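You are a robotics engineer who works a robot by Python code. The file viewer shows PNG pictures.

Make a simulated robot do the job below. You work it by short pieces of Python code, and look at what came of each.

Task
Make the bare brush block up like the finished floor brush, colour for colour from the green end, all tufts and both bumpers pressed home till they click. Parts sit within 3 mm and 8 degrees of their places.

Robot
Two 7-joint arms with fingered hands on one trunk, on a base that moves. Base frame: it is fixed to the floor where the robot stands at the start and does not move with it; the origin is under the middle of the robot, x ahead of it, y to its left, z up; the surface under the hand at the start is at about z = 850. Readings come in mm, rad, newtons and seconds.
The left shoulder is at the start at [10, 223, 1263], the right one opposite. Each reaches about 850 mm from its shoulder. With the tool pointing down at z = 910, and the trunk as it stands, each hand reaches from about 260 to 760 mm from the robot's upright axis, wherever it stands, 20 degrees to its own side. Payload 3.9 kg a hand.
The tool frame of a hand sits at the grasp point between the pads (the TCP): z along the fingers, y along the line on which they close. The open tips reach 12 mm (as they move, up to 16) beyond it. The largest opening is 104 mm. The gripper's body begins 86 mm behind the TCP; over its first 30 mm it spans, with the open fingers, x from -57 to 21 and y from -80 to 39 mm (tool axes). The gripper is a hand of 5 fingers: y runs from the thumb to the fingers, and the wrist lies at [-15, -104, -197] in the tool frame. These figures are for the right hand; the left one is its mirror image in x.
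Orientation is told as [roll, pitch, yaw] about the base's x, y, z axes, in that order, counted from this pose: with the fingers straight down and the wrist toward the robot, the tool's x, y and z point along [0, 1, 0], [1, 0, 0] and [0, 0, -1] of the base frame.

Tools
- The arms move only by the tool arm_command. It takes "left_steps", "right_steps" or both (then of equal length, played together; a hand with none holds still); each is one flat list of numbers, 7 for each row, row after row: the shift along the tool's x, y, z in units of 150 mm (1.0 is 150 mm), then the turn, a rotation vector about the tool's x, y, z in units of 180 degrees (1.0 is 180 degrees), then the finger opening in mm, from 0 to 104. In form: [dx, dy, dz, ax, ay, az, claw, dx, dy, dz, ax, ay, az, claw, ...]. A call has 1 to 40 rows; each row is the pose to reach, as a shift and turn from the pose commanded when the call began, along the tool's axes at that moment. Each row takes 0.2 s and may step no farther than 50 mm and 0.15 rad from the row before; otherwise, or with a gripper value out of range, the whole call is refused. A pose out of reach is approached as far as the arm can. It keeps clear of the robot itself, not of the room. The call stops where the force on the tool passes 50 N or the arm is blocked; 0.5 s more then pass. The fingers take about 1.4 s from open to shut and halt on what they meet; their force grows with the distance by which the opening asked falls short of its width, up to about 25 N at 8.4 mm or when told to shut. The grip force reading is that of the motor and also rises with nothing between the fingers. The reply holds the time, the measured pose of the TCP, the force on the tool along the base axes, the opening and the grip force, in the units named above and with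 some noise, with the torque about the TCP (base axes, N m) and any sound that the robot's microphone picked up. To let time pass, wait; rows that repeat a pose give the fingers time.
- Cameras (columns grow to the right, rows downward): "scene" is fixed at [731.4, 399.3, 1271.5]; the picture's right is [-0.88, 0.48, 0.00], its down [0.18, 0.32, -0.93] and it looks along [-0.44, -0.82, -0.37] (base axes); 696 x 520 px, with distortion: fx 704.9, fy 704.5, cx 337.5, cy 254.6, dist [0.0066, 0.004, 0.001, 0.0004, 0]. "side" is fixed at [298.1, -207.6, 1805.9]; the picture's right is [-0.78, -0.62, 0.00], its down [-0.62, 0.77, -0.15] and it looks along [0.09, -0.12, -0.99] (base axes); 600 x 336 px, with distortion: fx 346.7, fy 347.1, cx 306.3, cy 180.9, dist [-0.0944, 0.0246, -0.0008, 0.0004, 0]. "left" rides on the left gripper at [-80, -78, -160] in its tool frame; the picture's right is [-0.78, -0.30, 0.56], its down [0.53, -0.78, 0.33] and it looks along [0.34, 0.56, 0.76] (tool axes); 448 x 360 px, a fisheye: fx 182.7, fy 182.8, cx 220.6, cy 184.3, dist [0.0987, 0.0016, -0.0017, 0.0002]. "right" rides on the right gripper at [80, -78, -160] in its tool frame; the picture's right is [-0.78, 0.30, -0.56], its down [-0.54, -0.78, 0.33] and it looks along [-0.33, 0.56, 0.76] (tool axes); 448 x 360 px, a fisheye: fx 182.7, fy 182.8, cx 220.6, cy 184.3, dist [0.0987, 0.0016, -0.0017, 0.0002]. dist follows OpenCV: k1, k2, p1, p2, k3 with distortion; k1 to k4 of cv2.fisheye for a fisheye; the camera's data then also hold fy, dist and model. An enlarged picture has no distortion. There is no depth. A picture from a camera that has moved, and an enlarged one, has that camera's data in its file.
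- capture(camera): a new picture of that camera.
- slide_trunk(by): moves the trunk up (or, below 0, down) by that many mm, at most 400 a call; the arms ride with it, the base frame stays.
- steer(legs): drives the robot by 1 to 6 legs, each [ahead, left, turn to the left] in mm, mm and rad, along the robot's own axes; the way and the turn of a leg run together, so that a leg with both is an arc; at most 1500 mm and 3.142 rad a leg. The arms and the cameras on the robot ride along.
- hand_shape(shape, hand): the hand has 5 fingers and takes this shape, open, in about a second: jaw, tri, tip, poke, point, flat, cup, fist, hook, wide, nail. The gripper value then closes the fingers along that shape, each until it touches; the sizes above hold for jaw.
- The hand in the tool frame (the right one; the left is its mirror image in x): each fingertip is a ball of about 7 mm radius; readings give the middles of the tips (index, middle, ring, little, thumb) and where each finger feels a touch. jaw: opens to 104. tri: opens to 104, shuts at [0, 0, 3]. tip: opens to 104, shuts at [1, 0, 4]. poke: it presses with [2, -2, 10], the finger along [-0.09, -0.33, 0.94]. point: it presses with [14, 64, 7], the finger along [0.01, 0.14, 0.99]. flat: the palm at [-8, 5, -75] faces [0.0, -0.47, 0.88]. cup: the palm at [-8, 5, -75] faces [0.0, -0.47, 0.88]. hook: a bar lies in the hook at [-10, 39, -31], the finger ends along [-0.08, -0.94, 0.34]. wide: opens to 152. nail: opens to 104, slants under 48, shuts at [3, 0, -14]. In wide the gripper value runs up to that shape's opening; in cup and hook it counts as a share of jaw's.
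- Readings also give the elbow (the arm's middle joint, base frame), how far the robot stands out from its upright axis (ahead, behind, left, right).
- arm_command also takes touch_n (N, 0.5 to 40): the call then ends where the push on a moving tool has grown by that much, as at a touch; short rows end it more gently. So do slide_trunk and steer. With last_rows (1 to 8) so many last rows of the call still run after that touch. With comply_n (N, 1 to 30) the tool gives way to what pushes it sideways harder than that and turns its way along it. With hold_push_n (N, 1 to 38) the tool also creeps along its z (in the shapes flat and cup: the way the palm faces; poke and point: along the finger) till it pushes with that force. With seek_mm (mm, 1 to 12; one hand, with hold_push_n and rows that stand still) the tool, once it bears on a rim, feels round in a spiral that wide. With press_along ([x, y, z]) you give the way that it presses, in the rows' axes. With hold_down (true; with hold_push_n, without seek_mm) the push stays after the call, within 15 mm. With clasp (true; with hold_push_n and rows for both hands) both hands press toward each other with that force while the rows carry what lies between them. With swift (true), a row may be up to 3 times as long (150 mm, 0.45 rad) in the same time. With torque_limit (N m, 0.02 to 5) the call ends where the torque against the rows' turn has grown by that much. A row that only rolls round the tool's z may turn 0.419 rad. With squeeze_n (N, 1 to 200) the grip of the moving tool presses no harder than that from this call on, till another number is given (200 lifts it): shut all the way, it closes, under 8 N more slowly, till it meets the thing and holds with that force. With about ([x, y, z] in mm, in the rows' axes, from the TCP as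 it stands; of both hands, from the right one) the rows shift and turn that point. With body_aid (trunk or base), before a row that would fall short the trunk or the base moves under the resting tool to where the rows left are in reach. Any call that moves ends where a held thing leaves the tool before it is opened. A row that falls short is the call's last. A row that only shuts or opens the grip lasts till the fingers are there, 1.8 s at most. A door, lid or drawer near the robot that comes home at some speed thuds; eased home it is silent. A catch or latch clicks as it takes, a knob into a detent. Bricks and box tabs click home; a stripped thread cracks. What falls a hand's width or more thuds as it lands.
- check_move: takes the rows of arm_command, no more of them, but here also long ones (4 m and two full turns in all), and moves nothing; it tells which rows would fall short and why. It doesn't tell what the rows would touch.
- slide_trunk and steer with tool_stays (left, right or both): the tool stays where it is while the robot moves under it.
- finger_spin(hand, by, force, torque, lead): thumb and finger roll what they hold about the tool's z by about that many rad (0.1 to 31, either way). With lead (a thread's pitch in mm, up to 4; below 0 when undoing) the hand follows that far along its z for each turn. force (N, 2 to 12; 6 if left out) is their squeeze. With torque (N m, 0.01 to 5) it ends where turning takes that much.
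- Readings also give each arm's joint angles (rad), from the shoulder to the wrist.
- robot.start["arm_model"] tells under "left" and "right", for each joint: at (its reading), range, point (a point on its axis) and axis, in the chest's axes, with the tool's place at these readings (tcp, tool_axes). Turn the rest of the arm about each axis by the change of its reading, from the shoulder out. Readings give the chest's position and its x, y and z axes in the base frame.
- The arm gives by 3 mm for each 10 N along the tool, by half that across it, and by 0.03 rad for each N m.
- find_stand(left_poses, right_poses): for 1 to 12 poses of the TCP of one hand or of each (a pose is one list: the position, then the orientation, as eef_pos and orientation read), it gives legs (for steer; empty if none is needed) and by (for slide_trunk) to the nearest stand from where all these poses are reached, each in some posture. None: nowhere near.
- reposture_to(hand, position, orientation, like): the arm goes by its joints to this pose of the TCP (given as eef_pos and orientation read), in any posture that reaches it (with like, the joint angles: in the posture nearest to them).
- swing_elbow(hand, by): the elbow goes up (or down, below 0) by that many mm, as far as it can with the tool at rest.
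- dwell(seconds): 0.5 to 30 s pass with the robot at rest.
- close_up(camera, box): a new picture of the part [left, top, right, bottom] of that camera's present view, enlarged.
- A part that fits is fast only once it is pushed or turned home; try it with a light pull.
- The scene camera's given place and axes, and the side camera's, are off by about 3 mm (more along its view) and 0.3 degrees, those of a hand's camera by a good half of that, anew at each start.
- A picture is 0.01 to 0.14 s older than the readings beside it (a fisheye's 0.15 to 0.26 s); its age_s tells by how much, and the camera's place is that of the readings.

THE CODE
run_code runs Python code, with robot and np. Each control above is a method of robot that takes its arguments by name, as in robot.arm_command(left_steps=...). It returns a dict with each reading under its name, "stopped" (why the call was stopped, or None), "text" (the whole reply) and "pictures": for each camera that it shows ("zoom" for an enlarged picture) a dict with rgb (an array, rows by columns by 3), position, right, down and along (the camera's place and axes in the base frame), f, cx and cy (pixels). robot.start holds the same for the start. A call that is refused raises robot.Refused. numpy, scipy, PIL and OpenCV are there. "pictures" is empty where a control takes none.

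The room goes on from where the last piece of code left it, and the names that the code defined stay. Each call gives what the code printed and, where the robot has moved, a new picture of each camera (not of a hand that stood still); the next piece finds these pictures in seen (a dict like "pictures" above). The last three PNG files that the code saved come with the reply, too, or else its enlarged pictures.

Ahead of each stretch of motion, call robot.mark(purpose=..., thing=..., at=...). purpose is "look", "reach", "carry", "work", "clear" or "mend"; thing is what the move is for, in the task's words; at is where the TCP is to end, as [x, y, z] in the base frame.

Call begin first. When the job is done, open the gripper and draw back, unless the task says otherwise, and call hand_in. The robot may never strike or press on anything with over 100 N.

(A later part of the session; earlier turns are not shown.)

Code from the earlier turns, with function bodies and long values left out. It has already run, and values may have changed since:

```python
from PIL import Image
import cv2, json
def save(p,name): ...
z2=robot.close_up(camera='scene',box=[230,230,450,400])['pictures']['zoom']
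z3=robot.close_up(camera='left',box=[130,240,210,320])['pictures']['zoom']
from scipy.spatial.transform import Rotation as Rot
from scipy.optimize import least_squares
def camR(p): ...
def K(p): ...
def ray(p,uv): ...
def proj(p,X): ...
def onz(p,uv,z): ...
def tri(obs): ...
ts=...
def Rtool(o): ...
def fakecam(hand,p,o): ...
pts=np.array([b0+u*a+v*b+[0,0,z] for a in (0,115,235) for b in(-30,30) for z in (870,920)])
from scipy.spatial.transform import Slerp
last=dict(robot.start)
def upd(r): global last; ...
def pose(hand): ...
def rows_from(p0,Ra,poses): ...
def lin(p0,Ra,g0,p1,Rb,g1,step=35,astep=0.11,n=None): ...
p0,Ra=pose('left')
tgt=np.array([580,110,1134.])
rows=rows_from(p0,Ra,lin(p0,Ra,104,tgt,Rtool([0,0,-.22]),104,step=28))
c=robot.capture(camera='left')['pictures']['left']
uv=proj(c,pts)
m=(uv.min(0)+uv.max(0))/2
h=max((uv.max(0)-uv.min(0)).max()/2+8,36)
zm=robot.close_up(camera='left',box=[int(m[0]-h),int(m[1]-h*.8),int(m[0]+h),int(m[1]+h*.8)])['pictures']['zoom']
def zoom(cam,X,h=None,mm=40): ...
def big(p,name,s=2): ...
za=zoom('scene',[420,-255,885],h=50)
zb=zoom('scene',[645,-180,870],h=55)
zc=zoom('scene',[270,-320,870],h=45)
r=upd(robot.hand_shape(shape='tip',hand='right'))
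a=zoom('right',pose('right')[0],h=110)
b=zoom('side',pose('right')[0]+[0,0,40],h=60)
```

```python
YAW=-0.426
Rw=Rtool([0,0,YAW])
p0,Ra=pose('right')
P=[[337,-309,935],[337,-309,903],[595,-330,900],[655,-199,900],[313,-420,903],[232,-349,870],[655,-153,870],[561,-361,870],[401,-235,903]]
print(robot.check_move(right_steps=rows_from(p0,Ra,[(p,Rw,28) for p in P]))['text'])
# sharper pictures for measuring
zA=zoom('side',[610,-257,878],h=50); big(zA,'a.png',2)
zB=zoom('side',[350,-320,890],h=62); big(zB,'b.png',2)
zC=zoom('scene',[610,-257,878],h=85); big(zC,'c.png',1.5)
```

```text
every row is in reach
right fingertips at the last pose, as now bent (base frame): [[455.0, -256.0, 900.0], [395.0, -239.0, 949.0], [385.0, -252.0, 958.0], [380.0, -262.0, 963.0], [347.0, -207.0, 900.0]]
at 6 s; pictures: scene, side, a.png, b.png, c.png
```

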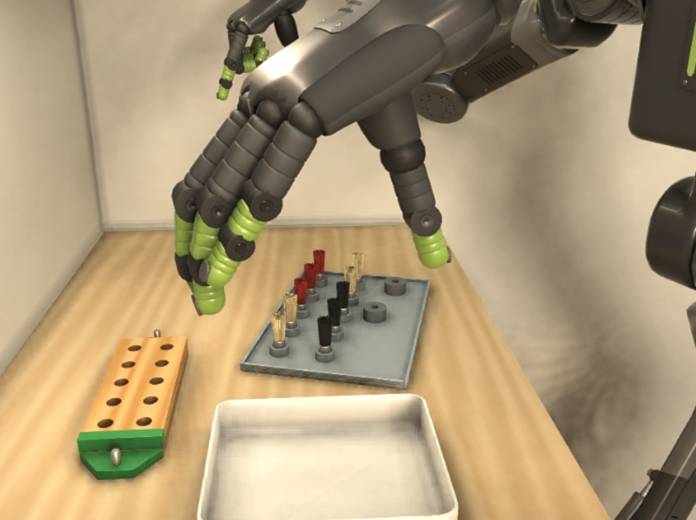

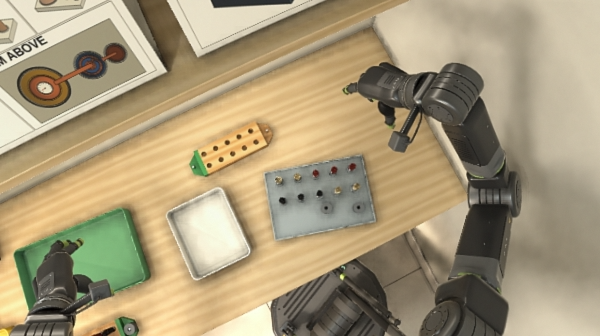

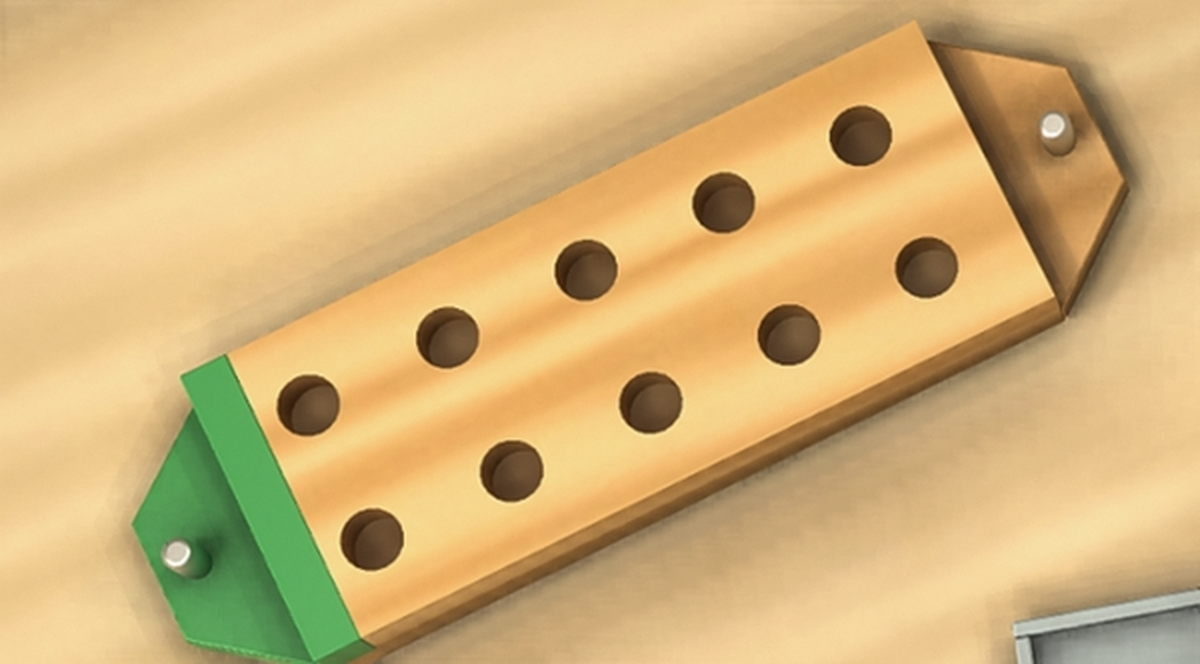

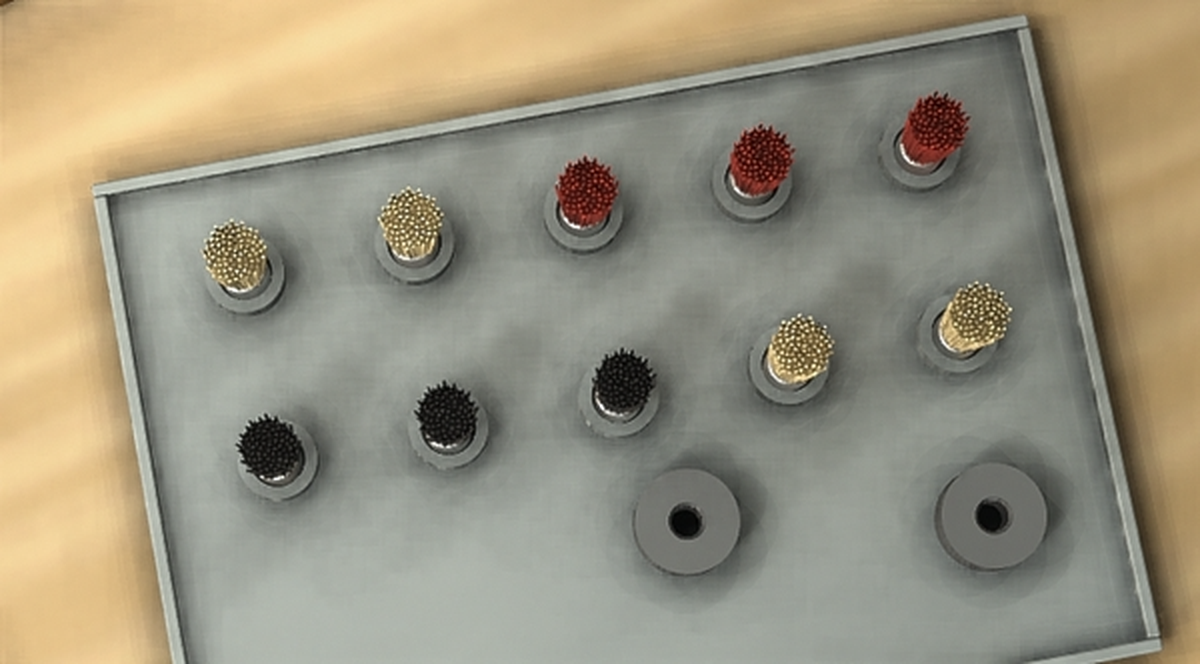

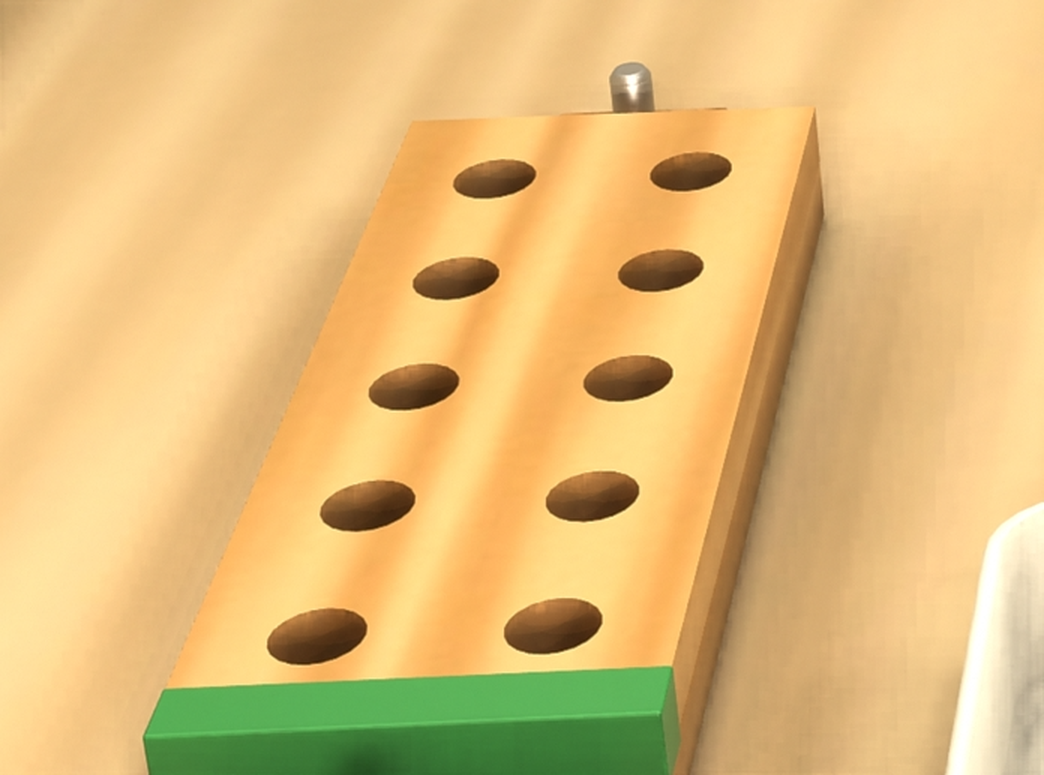

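```python
def meas(n=6):
    ps=[];os_=[]
    for i in range(n):
        r=robot.capture(camera='side')
        if 'right_eef_pos' not in r: return pose('right')
        ps.append(r['right_eef_pos']);os_.append(r['right_orientation'])
    return np.mean(ps,0),Rtool(np.mean(os_,0))
def brief(r):
    keys=['time','right_eef_pos','right_orientation','right_force','right_moment','right_finger_gap','right_finger_force','right_fingertips']
    print('stopped:',r['stopped'])
    for line in r['text'].split('\n'):
        if line.startswith(('left','robot x','stands','chest','trunk travel','right_joint','right_elbow','right_shape','right joints')): continue
        print('  ',line)
def smooth(wps,rad=25,step=36,end=9,start=14):
    # polyline with rounded corners, eased at both ends -> list of points
    wps=[np.array(w,float) for w in wps]; pts=[wps[0]]
    for i in range(1,len(wps)-1):
        a,b,c=wps[i-1],wps[i],wps[i+1]
        rr=rad[i-1] if hasattr(rad,'__len__') else rad
        r1=min(rr,np.linalg.norm(b-a)*.5); r2=min(rr,np.linalg.norm(c-b)*.5)
        s=b+(a-b)/np.linalg.norm(a-b)*r1; e=b+(c-b)/np.linalg.norm(c-b)*r2
        for t in np.linspace(0,1,12): pts.append((1-t)**2*s+2*t*(1-t)*b+t*t*e)
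    pts.append(wps[-1]); pts=np.array(pts)
    s=np.r_[0,np.cumsum(np.linalg.norm(np.diff(pts,axis=0),axis=1))]; Ltot=s[-1]
    g=np.linspace(0,Ltot,400); acc=9.
    v=np.minimum(step,np.minimum(np.sqrt((start*.7)**2+2*acc*g),np.sqrt((end*.6)**2+2*acc*.7*(Ltot-g))))
    T=np.r_[0,np.cumsum(np.diff(g)/v[1:])]; n=max(1,int(np.ceil(T[-1])))
    ss=np.interp(np.arange(1,n+1)/n*T[-1],T,g)
    return np.array([[np.interp(x,s,pts[:,k]) for k in range(3)] for x in ss]),ss/Ltot
def go(wps,Rb,g,g0=None,rad=25,step=36,end=9,start=14,frac=0.8,p0R=None,**kw):
    p0,Ra=p0R if p0R is not None else meas()
    P,t=smooth([p0]+list(wps),rad,step,end,start)
    sl=Slerp([0,1],Rot.from_matrix([Ra,Rb])); tt=np.clip(t/frac,0,1)
    if g0 is None: g0=g
    poses=[(p,sl(a).as_matrix(),g0+(g-g0)*a) for p,a in zip(P,tt)]
    return upd(robot.arm_command(right_steps=rows_from(p0,Ra,poses),**kw))
print([robot.capture(camera='side').get('right_eef_pos') for i in range(4)])
T0=np.array([337,-309.4,936])
robot.mark(purpose='reach',thing='black tuft',at=[337,-309,903])
r=go([T0+[0,0,45],T0],Rw,28,g0=100,rad=40); brief(r)
a=zoom('scene',T0+[0,0,-10],mm=75); big(a,'a.png',1.5)
b=zoom('right',T0+[0,0,-20],h=40); big(b,'b.png',2)
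```

```text
[None, None, None, None]
stopped: None
   time: 11.2
   right_eef_pos: [338.4, -307.3, 933.6]
   right_orientation: [-0.002, -0.002, -0.426]
   right_force: [0.1, -0.1, -0.4]
   right_moment: [0.01, 0.02, 0.0]
   right_finger_gap: 24.5
   right_finger_force: 0.0
   right_fingertips: [[0.1, 21.0, 4.0], [-8.9, -3.5, -47.2], [-24.5, -6.9, -55.0], [-36.1, -7.9, -62.4], [0.0, -22.5, 3.2]]
at 11 s; pictures: scene, right, side, a.png, b.png
```

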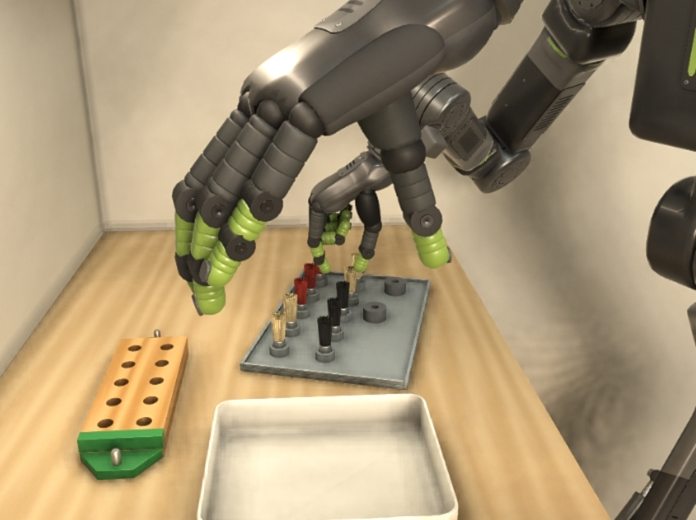

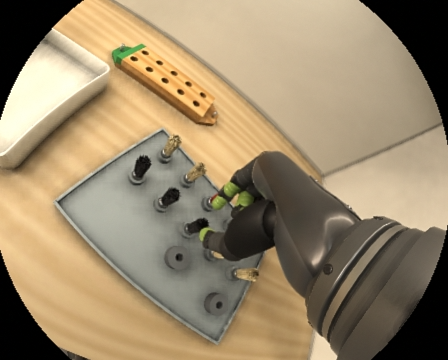

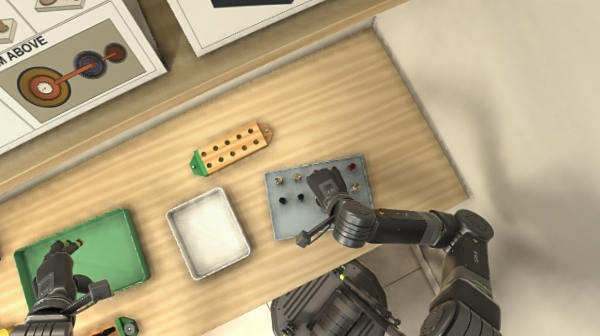

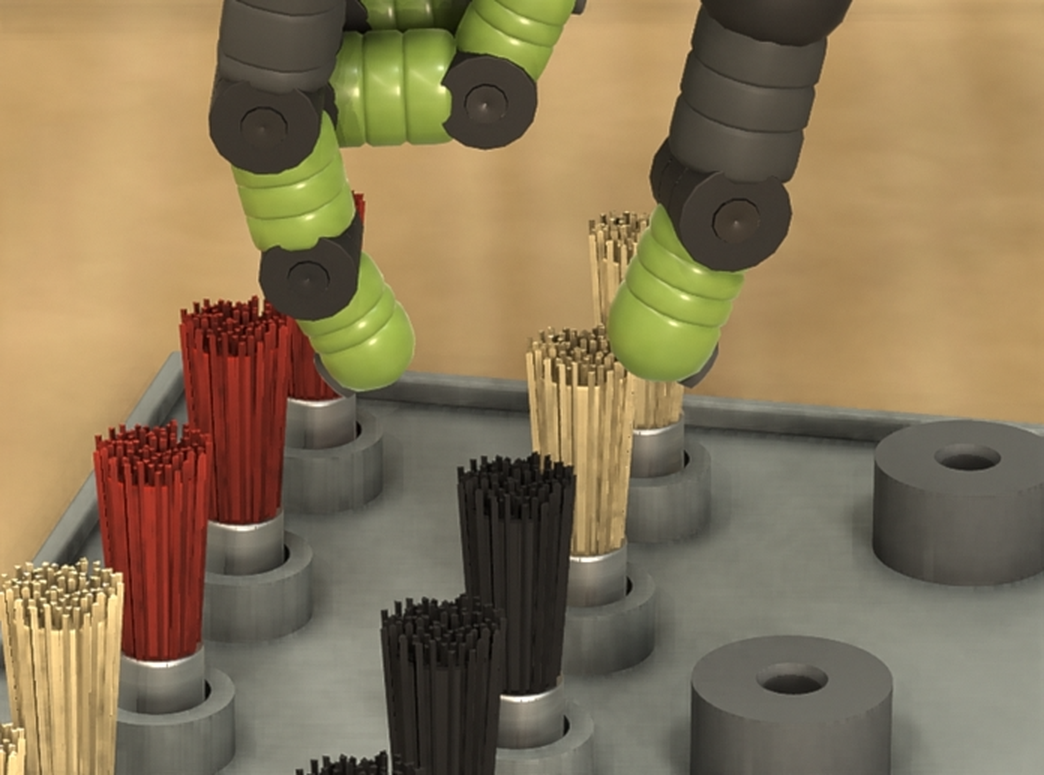

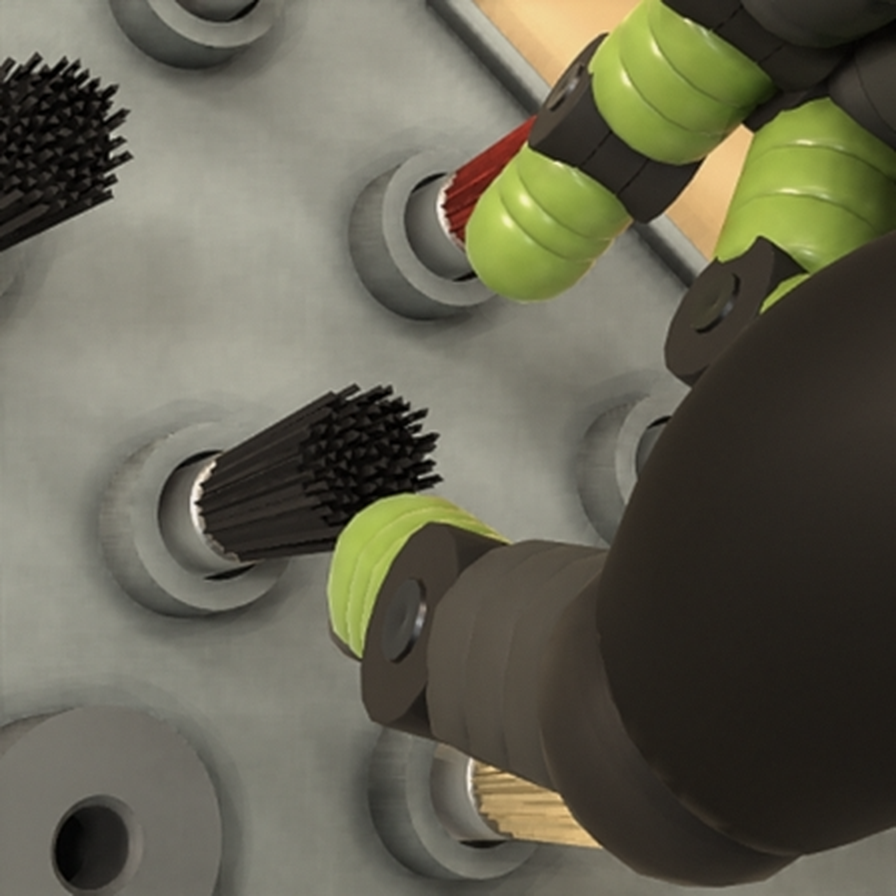

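```python
p,R=pose('right'); ft=np.array(last['right_fingertips'])
for i in (0,4):
    X=p+R@ft[i]; print(X,proj(a,X)*1.5,proj(b,X)*2)
print('idx',tri([(a,(368/1.5,346/1.5)),(b,(263,121))]))
print('thumb',tri([(a,(659/1.5,331/1.5)),(b,(200,281.5))]))
print('tuft',tri([(a,(516/1.5,481/1.5)),(b,(186,229))]), tri([(zB,(312.5,189)),(b,(186,229))]))
print('bumper',tri([(a,(791/1.5,679/1.5)),(b,(49,422.5))]), tri([(zB,(344,260.5)),(b,(49,422.5))]))
print(b['position'],p+R@np.array([80,-78,-160]))
v1=zoom('right',[610,-257,878],h=62); big(v1,'a.png',2)
v2=zoom('right',[270,-320,876],h=45); big(v2,'b.png',2)
v3=zoom('right',[400,-265,890],h=45); big(v3,'c.png',2)
pose1=(p,R,ft); a1,b1=a,b
```

```text
[ 357.57 -315.9   929.64] [375.36 376.88] [561.92 217.93]
[ 317.91 -298.01  930.36] [675.56 363.56] [430.67 602.68]
idx (array([ 356.59, -313.13,  932.55]), [4.1, 4.1])
thumb (array([ 321.98, -292.53,  937.24]), [2.0, 2.0])
tuft (array([ 337.04, -305.33,  911.24]), [3.2, 3.2]) (array([ 337.23, -312.33,  894.18]), [0.7, 0.7])
bumper (array([ 300.24, -288.23,  879.06]), [2.6, 2.6]) (array([ 298.03, -295.67,  855.68]), [0.0, 0.0])
[ 300.1 -201.4 1093.6] [ 300.27 -201.79 1093.28]
at 11 s; pictures: a.png, b.png, c.png
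```

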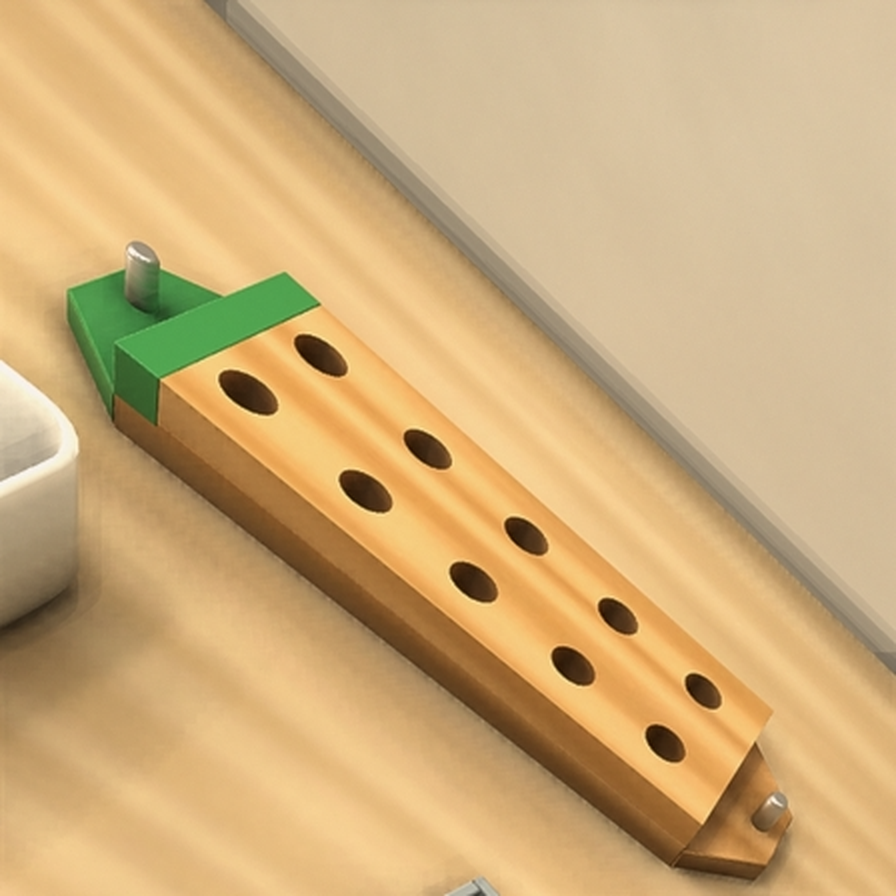

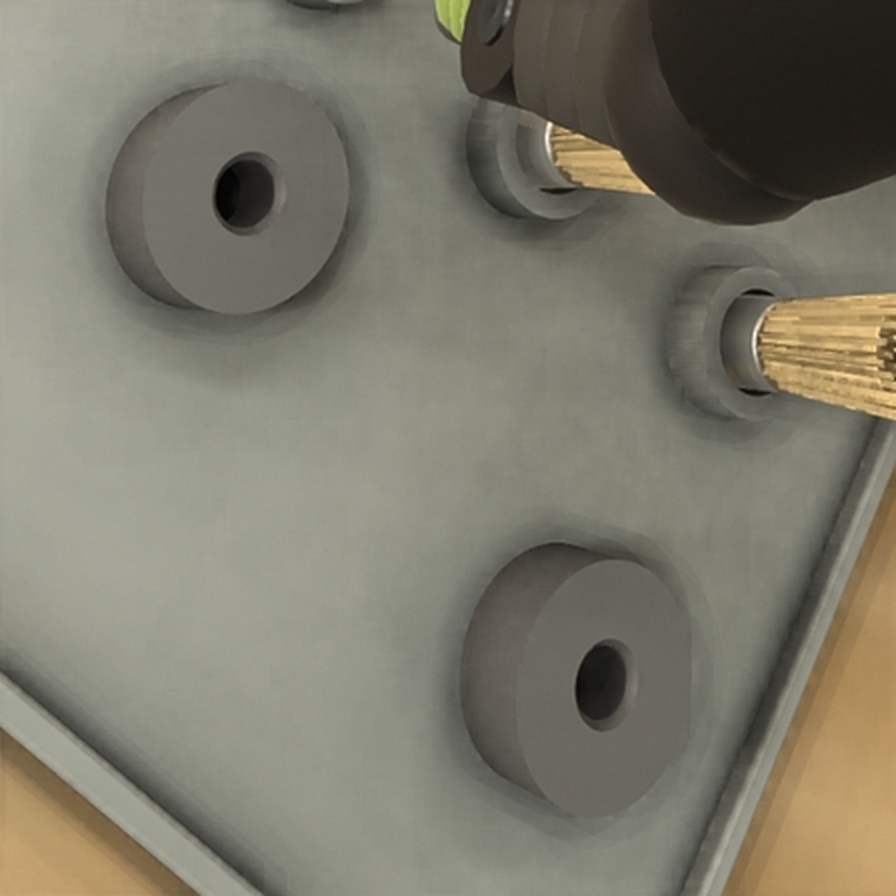

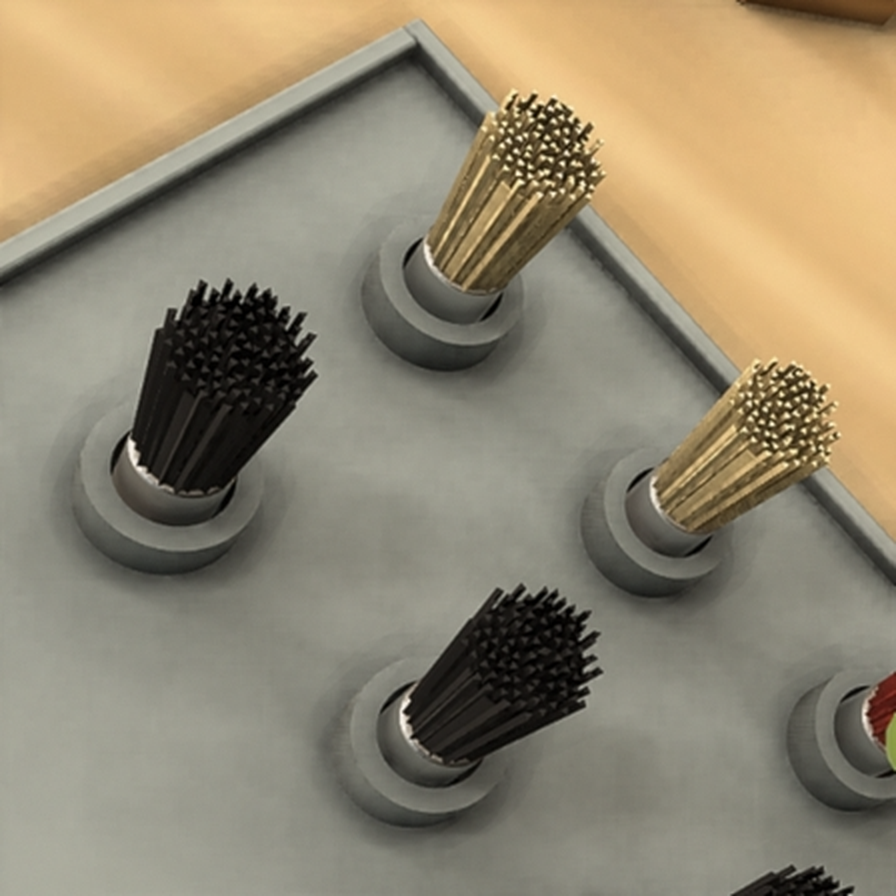

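```python
from scipy import ndimage as ndi
def darkblobs(p,guess,rad):
    g=p['rgb'][...,0].astype(float); out=[]
    for u,v in guess:
        u0,v0=int(u),int(v); y0,x0=max(0,v0-rad),max(0,u0-rad)
        w=g[y0:v0+rad,x0:u0+rad]; w=cv2.resize(w,None,fx=4,fy=4,interpolation=cv2.INTER_CUBIC)
        hi=np.percentile(w,80); lo=np.percentile(w,3); th=hi-0.35*(hi-lo)
        lab,n=ndi.label(w<th); l=lab[int((v-y0)*4),int((u-x0)*4)]
        m=ndi.binary_fill_holes(lab==l); cy,cx=ndi.center_of_mass(m)
        out.append((x0+(cx+.5)/4-.5,y0+(cy+.5)/4-.5))
    return np.array(out)
hA=darkblobs(zA,np.array([(308,405),(447,338),(586,270),(723,203),(861,136),(372,539),(511,471),(651,403),(789,335),(926,267)])/2,24)
hC=darkblobs(zC,np.array([(317,636),(368,506),(414,386),(456,278),(495,178),(553,626),(592,496),(628,378),(660,270),(691,172)])/1.5,44)
hV=darkblobs(v1,np.array([(321,355),(428,448),(526,535),(618,616),(703,691),(248,392),(366,491),(474,582),(573,666),(665,743)])/2,22)
print(hA*2,hC*1.5,hV*2,sep='\n')
def U(u,v,s): return ((u+.5)/s-.5,(v+.5)/s-.5)
OBS=[]  # (cam name, picture, uv, point name, sigma px)
for i in range(10):
    OBS+=[('side',zA,hA[i],'h%d'%i,.4),('scene',zC,hC[i],'h%d'%i,.4),('right',v1,hV[i],'h%d'%i,.5)]
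OBS+=[('side',zA,U(177,553,2),'p0',.7),('side',zA,U(1053,127,2),'p1',.7),('scene',zC,U(631,71,1.5),'p1',.7),('scene',zb,U(457,502,1.5),'p0',.7),('right',v1,U(143,250,2),'p0',1),('right',v1,U(778,802,2),'p1',1)]
OBS+=[('side',zB,U(688,521,2),'b0',.7),('side',zB,U(994,515,2),'b1',.7),('scene',zc,U(427,472,1.5),'b0',.7),('scene',zc,U(663,174,1.5),'b1',.7),('right',v2,U(248,196,2),'b0',1),('right',v2,U(607,686,2),'b1',1)]
tB=[(235,254),(411,220),(587,189),(762,157),(938,124),(269,446),(447,412),(625,379),(802,347),(979,314)]
for i in range(10): OBS+=[('side',zB,U(*tB[i],2),'t%d'%i,1),('scene',z2,ts[i],'t%d'%i,1.5)]
OBS+=[('right',v3,U(548,148,2),'t0',2),('right',v3,U(787,414,2),'t1',2),('right',v3,U(243,345,2),'t5',2),('right',v3,U(538,645,2),'t6',2),('right',b1,U(372,455,2),'t7',2)]
OBS+=[('scene',a1,U(368,346,1.5),'fi',3),('scene',a1,U(659,331,1.5),'ft',3),('right',b1,U(526,242,2),'fi',3)]
def corr(p,x):
    q=dict(p); M=camR(p); q['position']=np.array(p['position'])+M@x[:3]
    M2=M@Rot.from_rotvec(x[3:6]/1000).as_matrix(); q['right'],q['down'],q['along']=M2.T; return q
FIX={'fi':pose1[0]+pose1[1]@pose1[2][0],'ft':pose1[0]+pose1[1]@pose1[2][4]}
def BA(OBS,FIX,verbose=True):
    names=sorted({o[3] for o in OBS}); X0=[]
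    for n in names:
        X0.append(FIX[n] if n in FIX else tri([(o[1],o[2]) for o in OBS if o[3]==n])[0])
    cams=['scene','side','right']; sig={'scene':[3,3,5,5,5,5],'side':[3,3,5,5,5,5],'right':[1.8,1.8,3,3,3,3]}
    pics={id(o[1]):(o[0],o[1]) for o in OBS}
    def f(x):
        C={c:x[6*i:6*i+6] for i,c in enumerate(cams)}; X=dict(zip(names,x[18:].reshape(-1,3)))
        Q={k:corr(p,C[c]) for k,(c,p) in pics.items()}
        r=[(proj(Q[id(o[1])],X[o[3]])-np.array(o[2]))/o[4] for o in OBS]
        r+=[C[c]/sig[c] for c in cams]+[(X[n]-FIX[n])/.5 for n in FIX if n in X]
        return np.concatenate(r)
    s=least_squares(f,np.r_[np.zeros(18),np.ravel(X0)])
    C={c:s.x[6*i:6*i+6] for i,c in enumerate(cams)}; X=dict(zip(names,s.x[18:].reshape(-1,3)))
    if verbose:
        print('cost',s.cost,len(s.fun)); print(C)
        for k,o in enumerate(OBS):
            e=s.fun[2*k:2*k+2]
            if np.hypot(*e)>2: print('res',o[0],o[3],e*o[4])
        for n in names: print(n,X[n])
    return C,X
C,X=BA(OBS,FIX); print(FIX)
```

```text
[[307.39 404.7 ]
 [446.57 336.94]
 [585.01 269.36]
 [722.7  202.17]
 [859.75 135.29]
 [371.09 538.74]
 [510.78 470.24]
 [649.83 401.92]
 [788.06 334.09]
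 [925.65 266.62]]
[[316.72 636.81]
 [367.31 506.  ]
 [413.62 387.37]
 [455.48 278.43]
 [494.05 178.78]
 [552.8  626.69]
 [592.01 496.62]
 [627.55 378.21]
 [660.11 270.35]
 [690.07 171.44]]
[[319.65 354.57]
 [426.52 448.4 ]
 [525.2  535.07]
 [616.88 615.52]
 [702.09 690.33]
 [247.33 391.67]
 [364.67 490.49]
 [472.57 581.26]
 [572.2  665.02]
 [664.19 742.58]]
cost 10.171446324897701 164
{'scene': array([ 0.13,  0.13, -0.69, -5.02,  1.74,  1.64]), 'side': array([-1.96, -0.86,  0.42, -2.4 , -0.08,  1.24]), 'right': array([ 2.39, -1.18, -1.02,  2.49,  2.63, -1.07])}
b0 [ 298.89 -291.63  872.85]
b1 [ 231.66 -347.29  872.87]
fi [ 357.21 -315.64  929.44]
ft [ 318.15 -298.17  930.4 ]
h0 [ 655.56 -197.1   875.18]
h1 [ 640.72 -229.88  875.16]
h2 [ 625.86 -262.62  875.09]
h3 [ 611.03 -295.4   875.12]
h4 [ 596.18 -328.18  875.11]
h5 [ 622.79 -182.23  875.13]
h6 [ 607.94 -215.01  875.14]
h7 [ 593.11 -247.81  875.16]
h8 [ 578.28 -280.57  875.14]
h9 [ 563.44 -313.33  875.11]
p0 [ 656.39 -151.56  875.32]
p1 [ 562.09 -358.67  874.71]
t0 [ 443.44 -268.74  907.  ]
t1 [ 410.81 -306.29  907.3 ]
t2 [ 378.19 -343.73  907.53]
t3 [ 345.7  -381.26  907.66]
t4 [ 312.93 -419.34  907.13]
t5 [ 402.08 -232.89  907.37]
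t6 [ 369.68 -270.59  907.68]
t7 [ 337.15 -308.26  907.2 ]
t8 [ 304.33 -346.15  907.47]
t9 [ 271.23 -383.76  907.15]
{'fi': array([ 357.57, -315.9 ,  929.64]), 'ft': array([ 317.91, -298.01,  930.36])}
at 11 s; pictures: none, as the robot has not moved
```

```python
def cz(cam,Xp,h=None,mm=40): return corr(zoom(cam,Xp,h=h,mm=mm),C[cam])
def line(dst,g,n,p0R=None,Rb=None,extra=[],**kw):
    p0,Ra=p0R if p0R is not None else pose('right')
    Rb=Ra if Rb is None else Rb
    ts_=np.arange(1,n+1)/n; ts_=1-(1-ts_)**1.5
    sl=Slerp([0,1],Rot.from_matrix([Ra,Rb]))
    poses=[(p0+(np.array(dst)-p0)*t,sl(t).as_matrix(),g) for t in ts_]+[(np.array(dst,float)+np.array(d),Rb,gg) for d,gg in extra]
    return upd(robot.arm_command(right_steps=rows_from(p0,Ra,poses),**kw))
G=X['t7']+[0.3,-0.3,-8.2]
robot.mark(purpose='reach',thing='black tuft',at=list(G))
r=line(G,28,4,extra=[([0,0,0],0)]); brief(r)
a=cz('scene',G+[0,0,-12],mm=55); big(a,'a.png',1.5)
b=cz('right',G+[0,0,-15],h=38); big(b,'b.png',2)
```

```text
stopped: None
   time: 14.4
   right_eef_pos: [337.1, -308.3, 902.0]
   right_orientation: [-0.001, -0.002, -0.426]
   right_force: [0.1, -0.5, -0.9]
   right_moment: [0.0, -0.02, -0.02]
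   right_finger_gap: 10.7
   right_finger_force: 11.0
   right_fingertips: [[1.7, 10.4, 2.7], [-7.9, -2.3, -57.8], [-25.2, -5.4, -64.6], [-36.9, -5.9, -70.2], [-0.3, -13.7, 2.7]]
   right_touch: [[0.5, 6.9, 4.0], -, -, -, [0.1, -8.9, 2.5]]
at 14 s; pictures: scene, right, side, a.png, b.png
```

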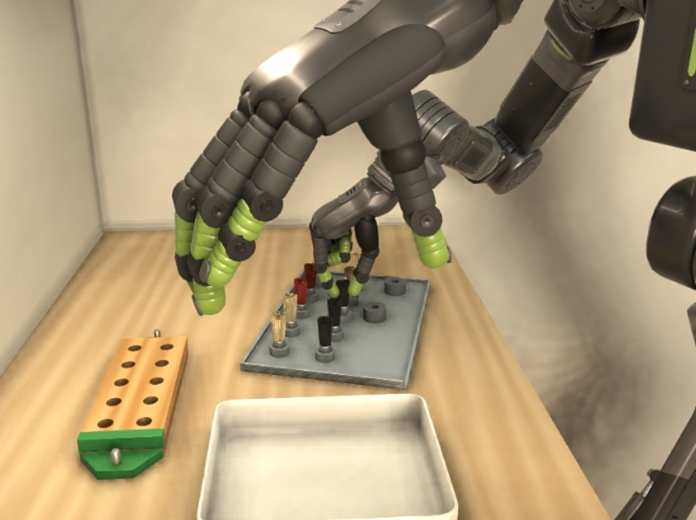

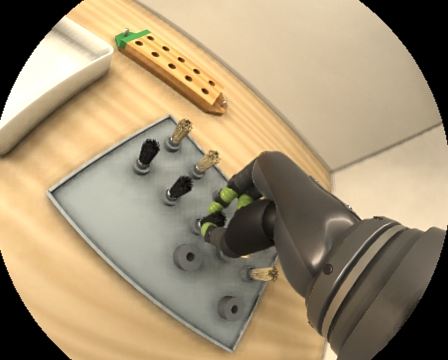

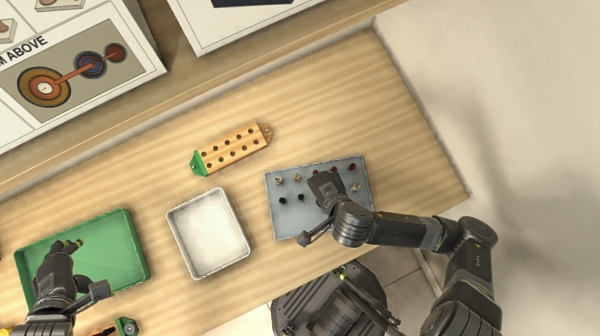

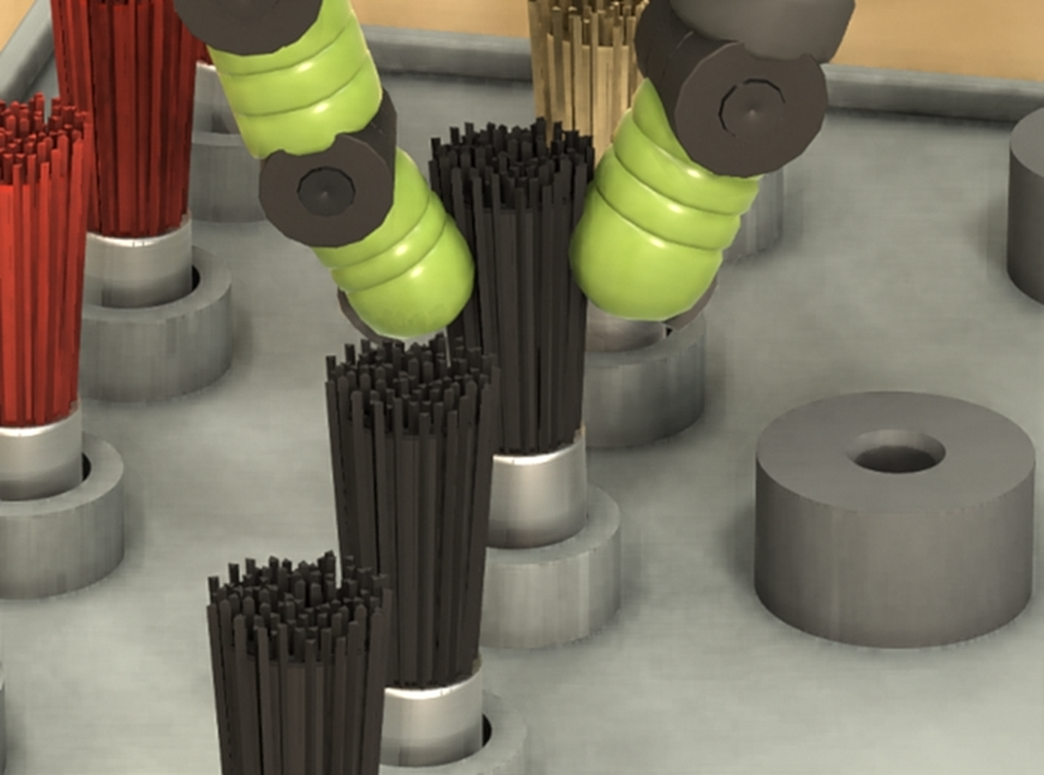

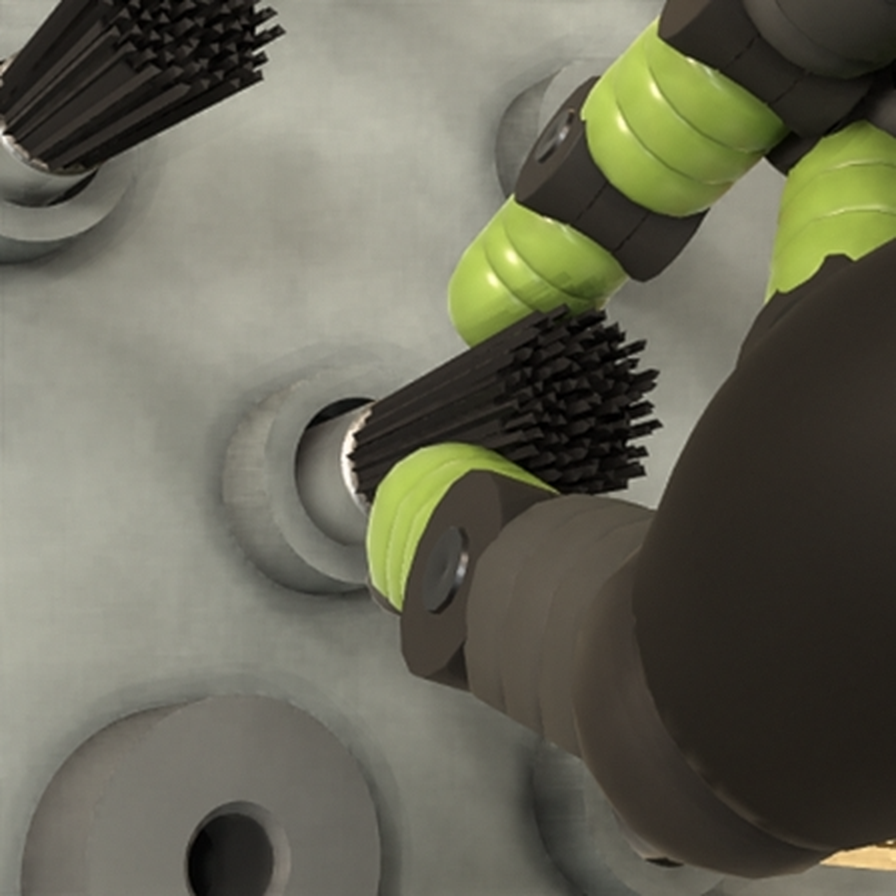

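```python
YAW=0.31; Rw=Rtool([0,0,YAW])
p0,Ra=pose('right')
P=[X['h4']+[0,0,50],X['h0']+[0,0,25],X['h0']+[0,0,85],X['t4'],X['t9'],X['t5']]
print(robot.check_move(right_steps=rows_from(p0,Ra,[(p,Rw,0) for p in P]))['text'])
def go(wps,Rb,g,g0=None,rad=25,step=36,end=9,start=14,f0=0.,f1=0.8,p0R=None,**kw):
    p0,Ra=p0R if p0R is not None else pose('right')
    P,t=smooth([p0]+list(wps),rad,step,end,start)
    sl=Slerp([0,1],Rot.from_matrix([Ra,Rb])); tt=np.clip((t-f0)/(f1-f0),0,1)
    if g0 is None: g0=g
    poses=[(p,sl(a).as_matrix(),g0+(g-g0)*a) for p,a in zip(P,tt)]
    return upd(robot.arm_command(right_steps=rows_from(p0,Ra,poses),**kw))
H=X['h4']+[0,0,52]
robot.mark(purpose='carry',thing='black tuft',at=list(X['h4']+[0,0,27]))
r=go([[p0[0],p0[1],975],[H[0],H[1],975],H],Rw,0,rad=[22,35],start=10,f0=.1,f1=.85,p0R=(p0,Rtool([0,0,-.426]))); brief(r)
a=cz('scene',X['h4']+[0,0,28],mm=55); big(a,'a.png',1.5)
b=cz('right',X['h4']+[0,0,22],h=38); big(b,'b.png',2)
```

```text
every row is in reach
right fingertips at the last pose, as now bent (base frame): [[412.0, -227.0, 902.0], [401.0, -241.0, 964.0], [404.0, -258.0, 971.0], [407.0, -270.0, 976.0], [389.0, -237.0, 903.0]]
stopped: None
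   time: 17.8
   right_eef_pos: [595.3, -328.4, 927.5]
   right_orientation: [-0.002, 0.005, 0.309]
   right_force: [0.0, 0.5, -0.2]
   right_moment: [0.02, 0.01, 0.01]
   right_finger_gap: 11.7
   right_finger_force: 11.1
   right_fingertips: [[1.0, 10.4, 4.9], [-8.3, -1.5, -59.1], [-25.3, -3.4, -66.6], [-37.7, -4.7, -70.9], [1.0, -14.0, 1.7]]
   right_touch: [[0.2, 7.3, 3.4], -, -, -, [0.8, -9.0, 2.4]]
at 18 s; pictures: scene, right, side, a.png, b.png
```

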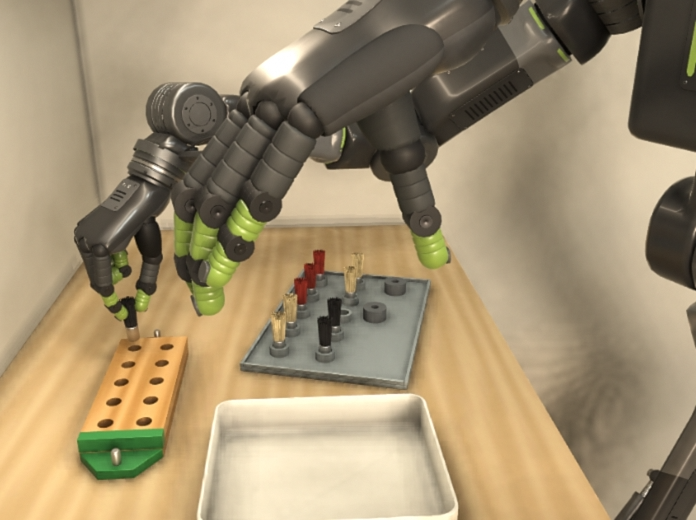

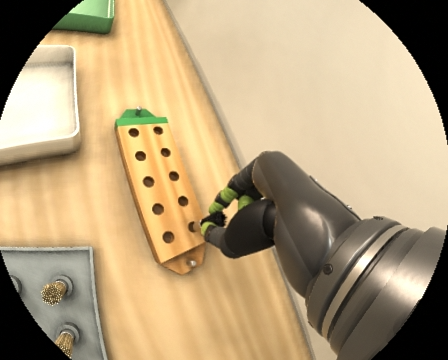

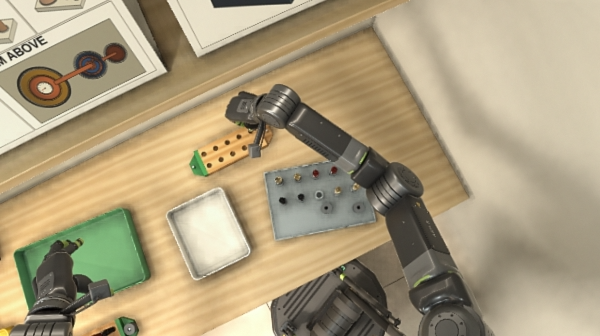

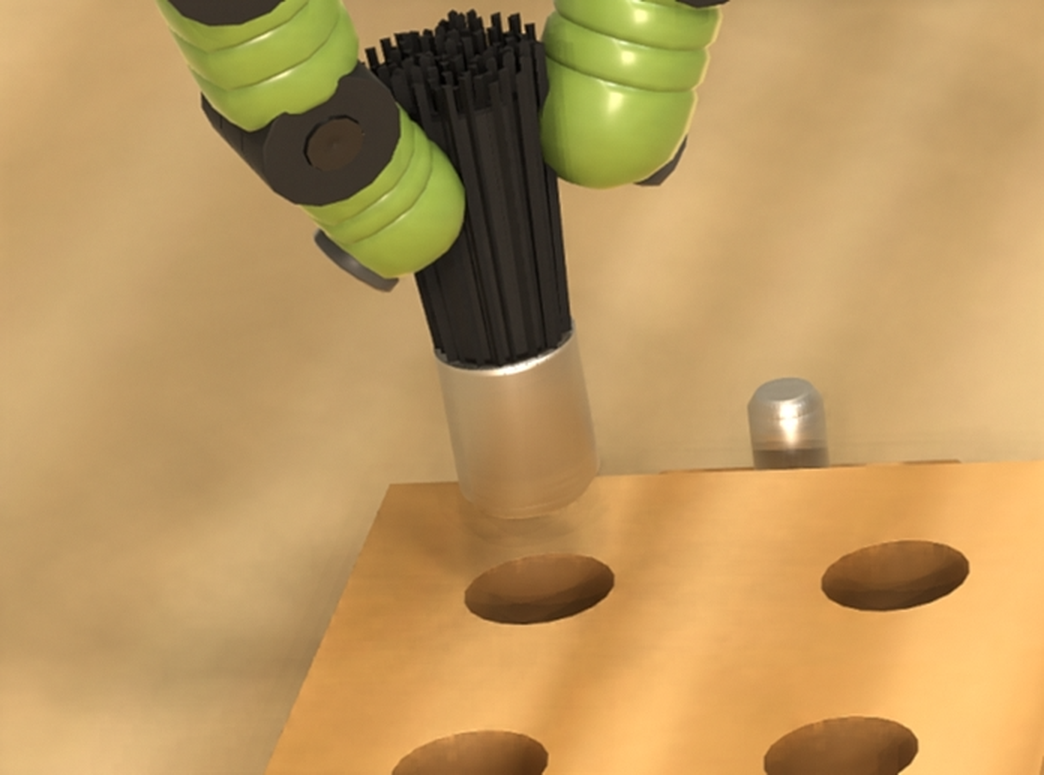

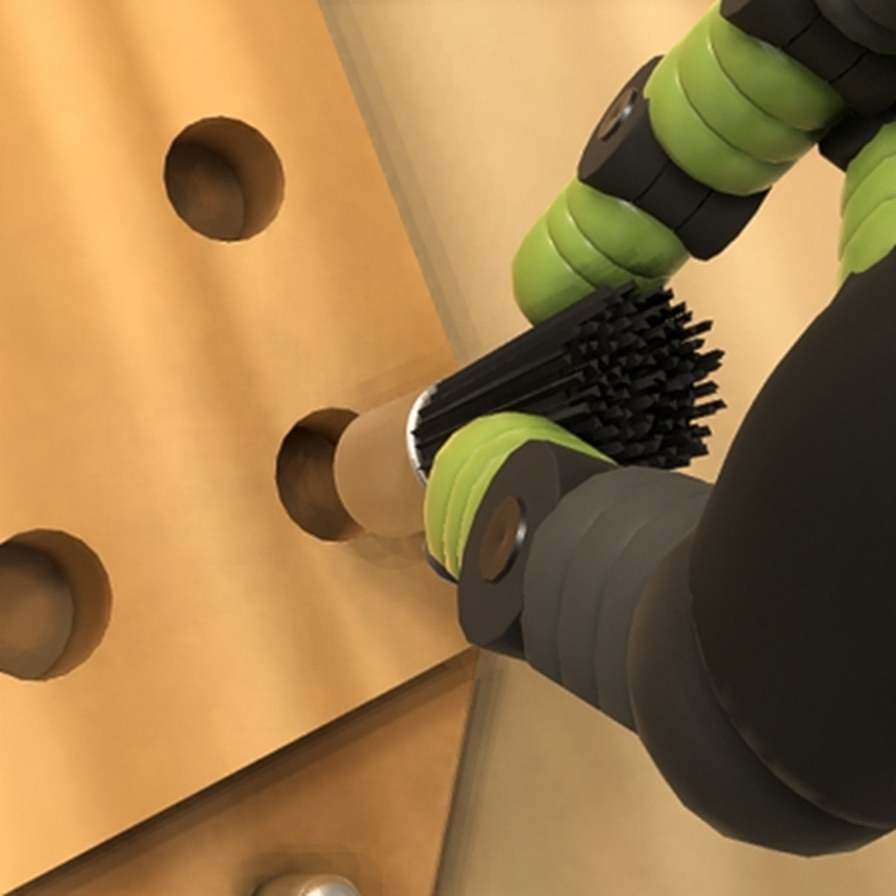

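```python
def T2(ua,ub): return tri([(a,U(*ua,1.5)),(b,U(*ub,2))])
top=T2((457,52),(645,380)); fr=T2((505,340),(468,443)); sh=T2((529,473),(395,472)); 
print(top,fr,sh)
print('hole4',T2((539.5,588.5),(336,474)),X['h4'],proj(a,X['h4'])*1.5,proj(b,X['h4'])*2)
print('hole9',proj(a,X['h9'])*1.5,proj(b,X['h9'])*2,'h3',proj(b,X['h3'])*2)
def ring(c,ax,r,n=48):
    ax=np.array(ax,float)/np.linalg.norm(ax); e1=np.cross(ax,[0,1,0]); e1/=np.linalg.norm(e1); e2=np.cross(ax,e1)
    t=np.linspace(0,2*np.pi,n); return c+r*(np.outer(np.cos(t),e1)+np.outer(np.sin(t),e2))
def overlay(p,rings,name,s,crop=None):
    im=cv2.resize(p['rgb'],None,fx=s,fy=s,interpolation=cv2.INTER_CUBIC)
    for P,col in rings:
        uv=(proj(p,P)+.5)*s-.5
        for q in uv: cv2.circle(im,(int(round(q[0]*8)),int(round(q[1]*8))),8,col,-1,cv2.LINE_AA,3)
    if name: Image.fromarray(im).save(name)
    return im
ax=top[0]-sh[0]; ax/=np.linalg.norm(ax); print('axis',ax,np.degrees(np.arccos(ax[2])))
rg=[(ring(fr[0],ax,7),(0,255,255)),(ring(sh[0],ax,7),(0,0,255)),(ring(top[0],ax,8.8),(255,0,0)),(ring(X['h4'],[0,0,1],7.4),(0,255,0)),(ring(X['h9'],[0,0,1],7.4),(0,255,0)),(ring(X['h3'],[0,0,1],7.4),(0,255,0))]
overlay(a,rg,'a.png',1.5);overlay(b,rg,'b.png',2);
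```

```text
(array([ 597.27, -329.13,  935.78]), [0.3, 0.3]) (array([ 596.29, -329.12,  903.46]), [0.0, 0.0]) (array([ 595.53, -329.3 ,  887.93]), [0.0, 0.0])
hole4 (array([ 596.12, -327.57,  875.47]), [0.1, 0.1]) [ 596.18 -328.18  875.11] [538.39 589.29] [338.7  477.14]
hole9 [893.6  575.99] [ 45.27 606.79] h3 [228.01 182.37]
axis [0.04 0.   1.  ] 2.0913444564955768
at 18 s; pictures: a.png, b.png
```

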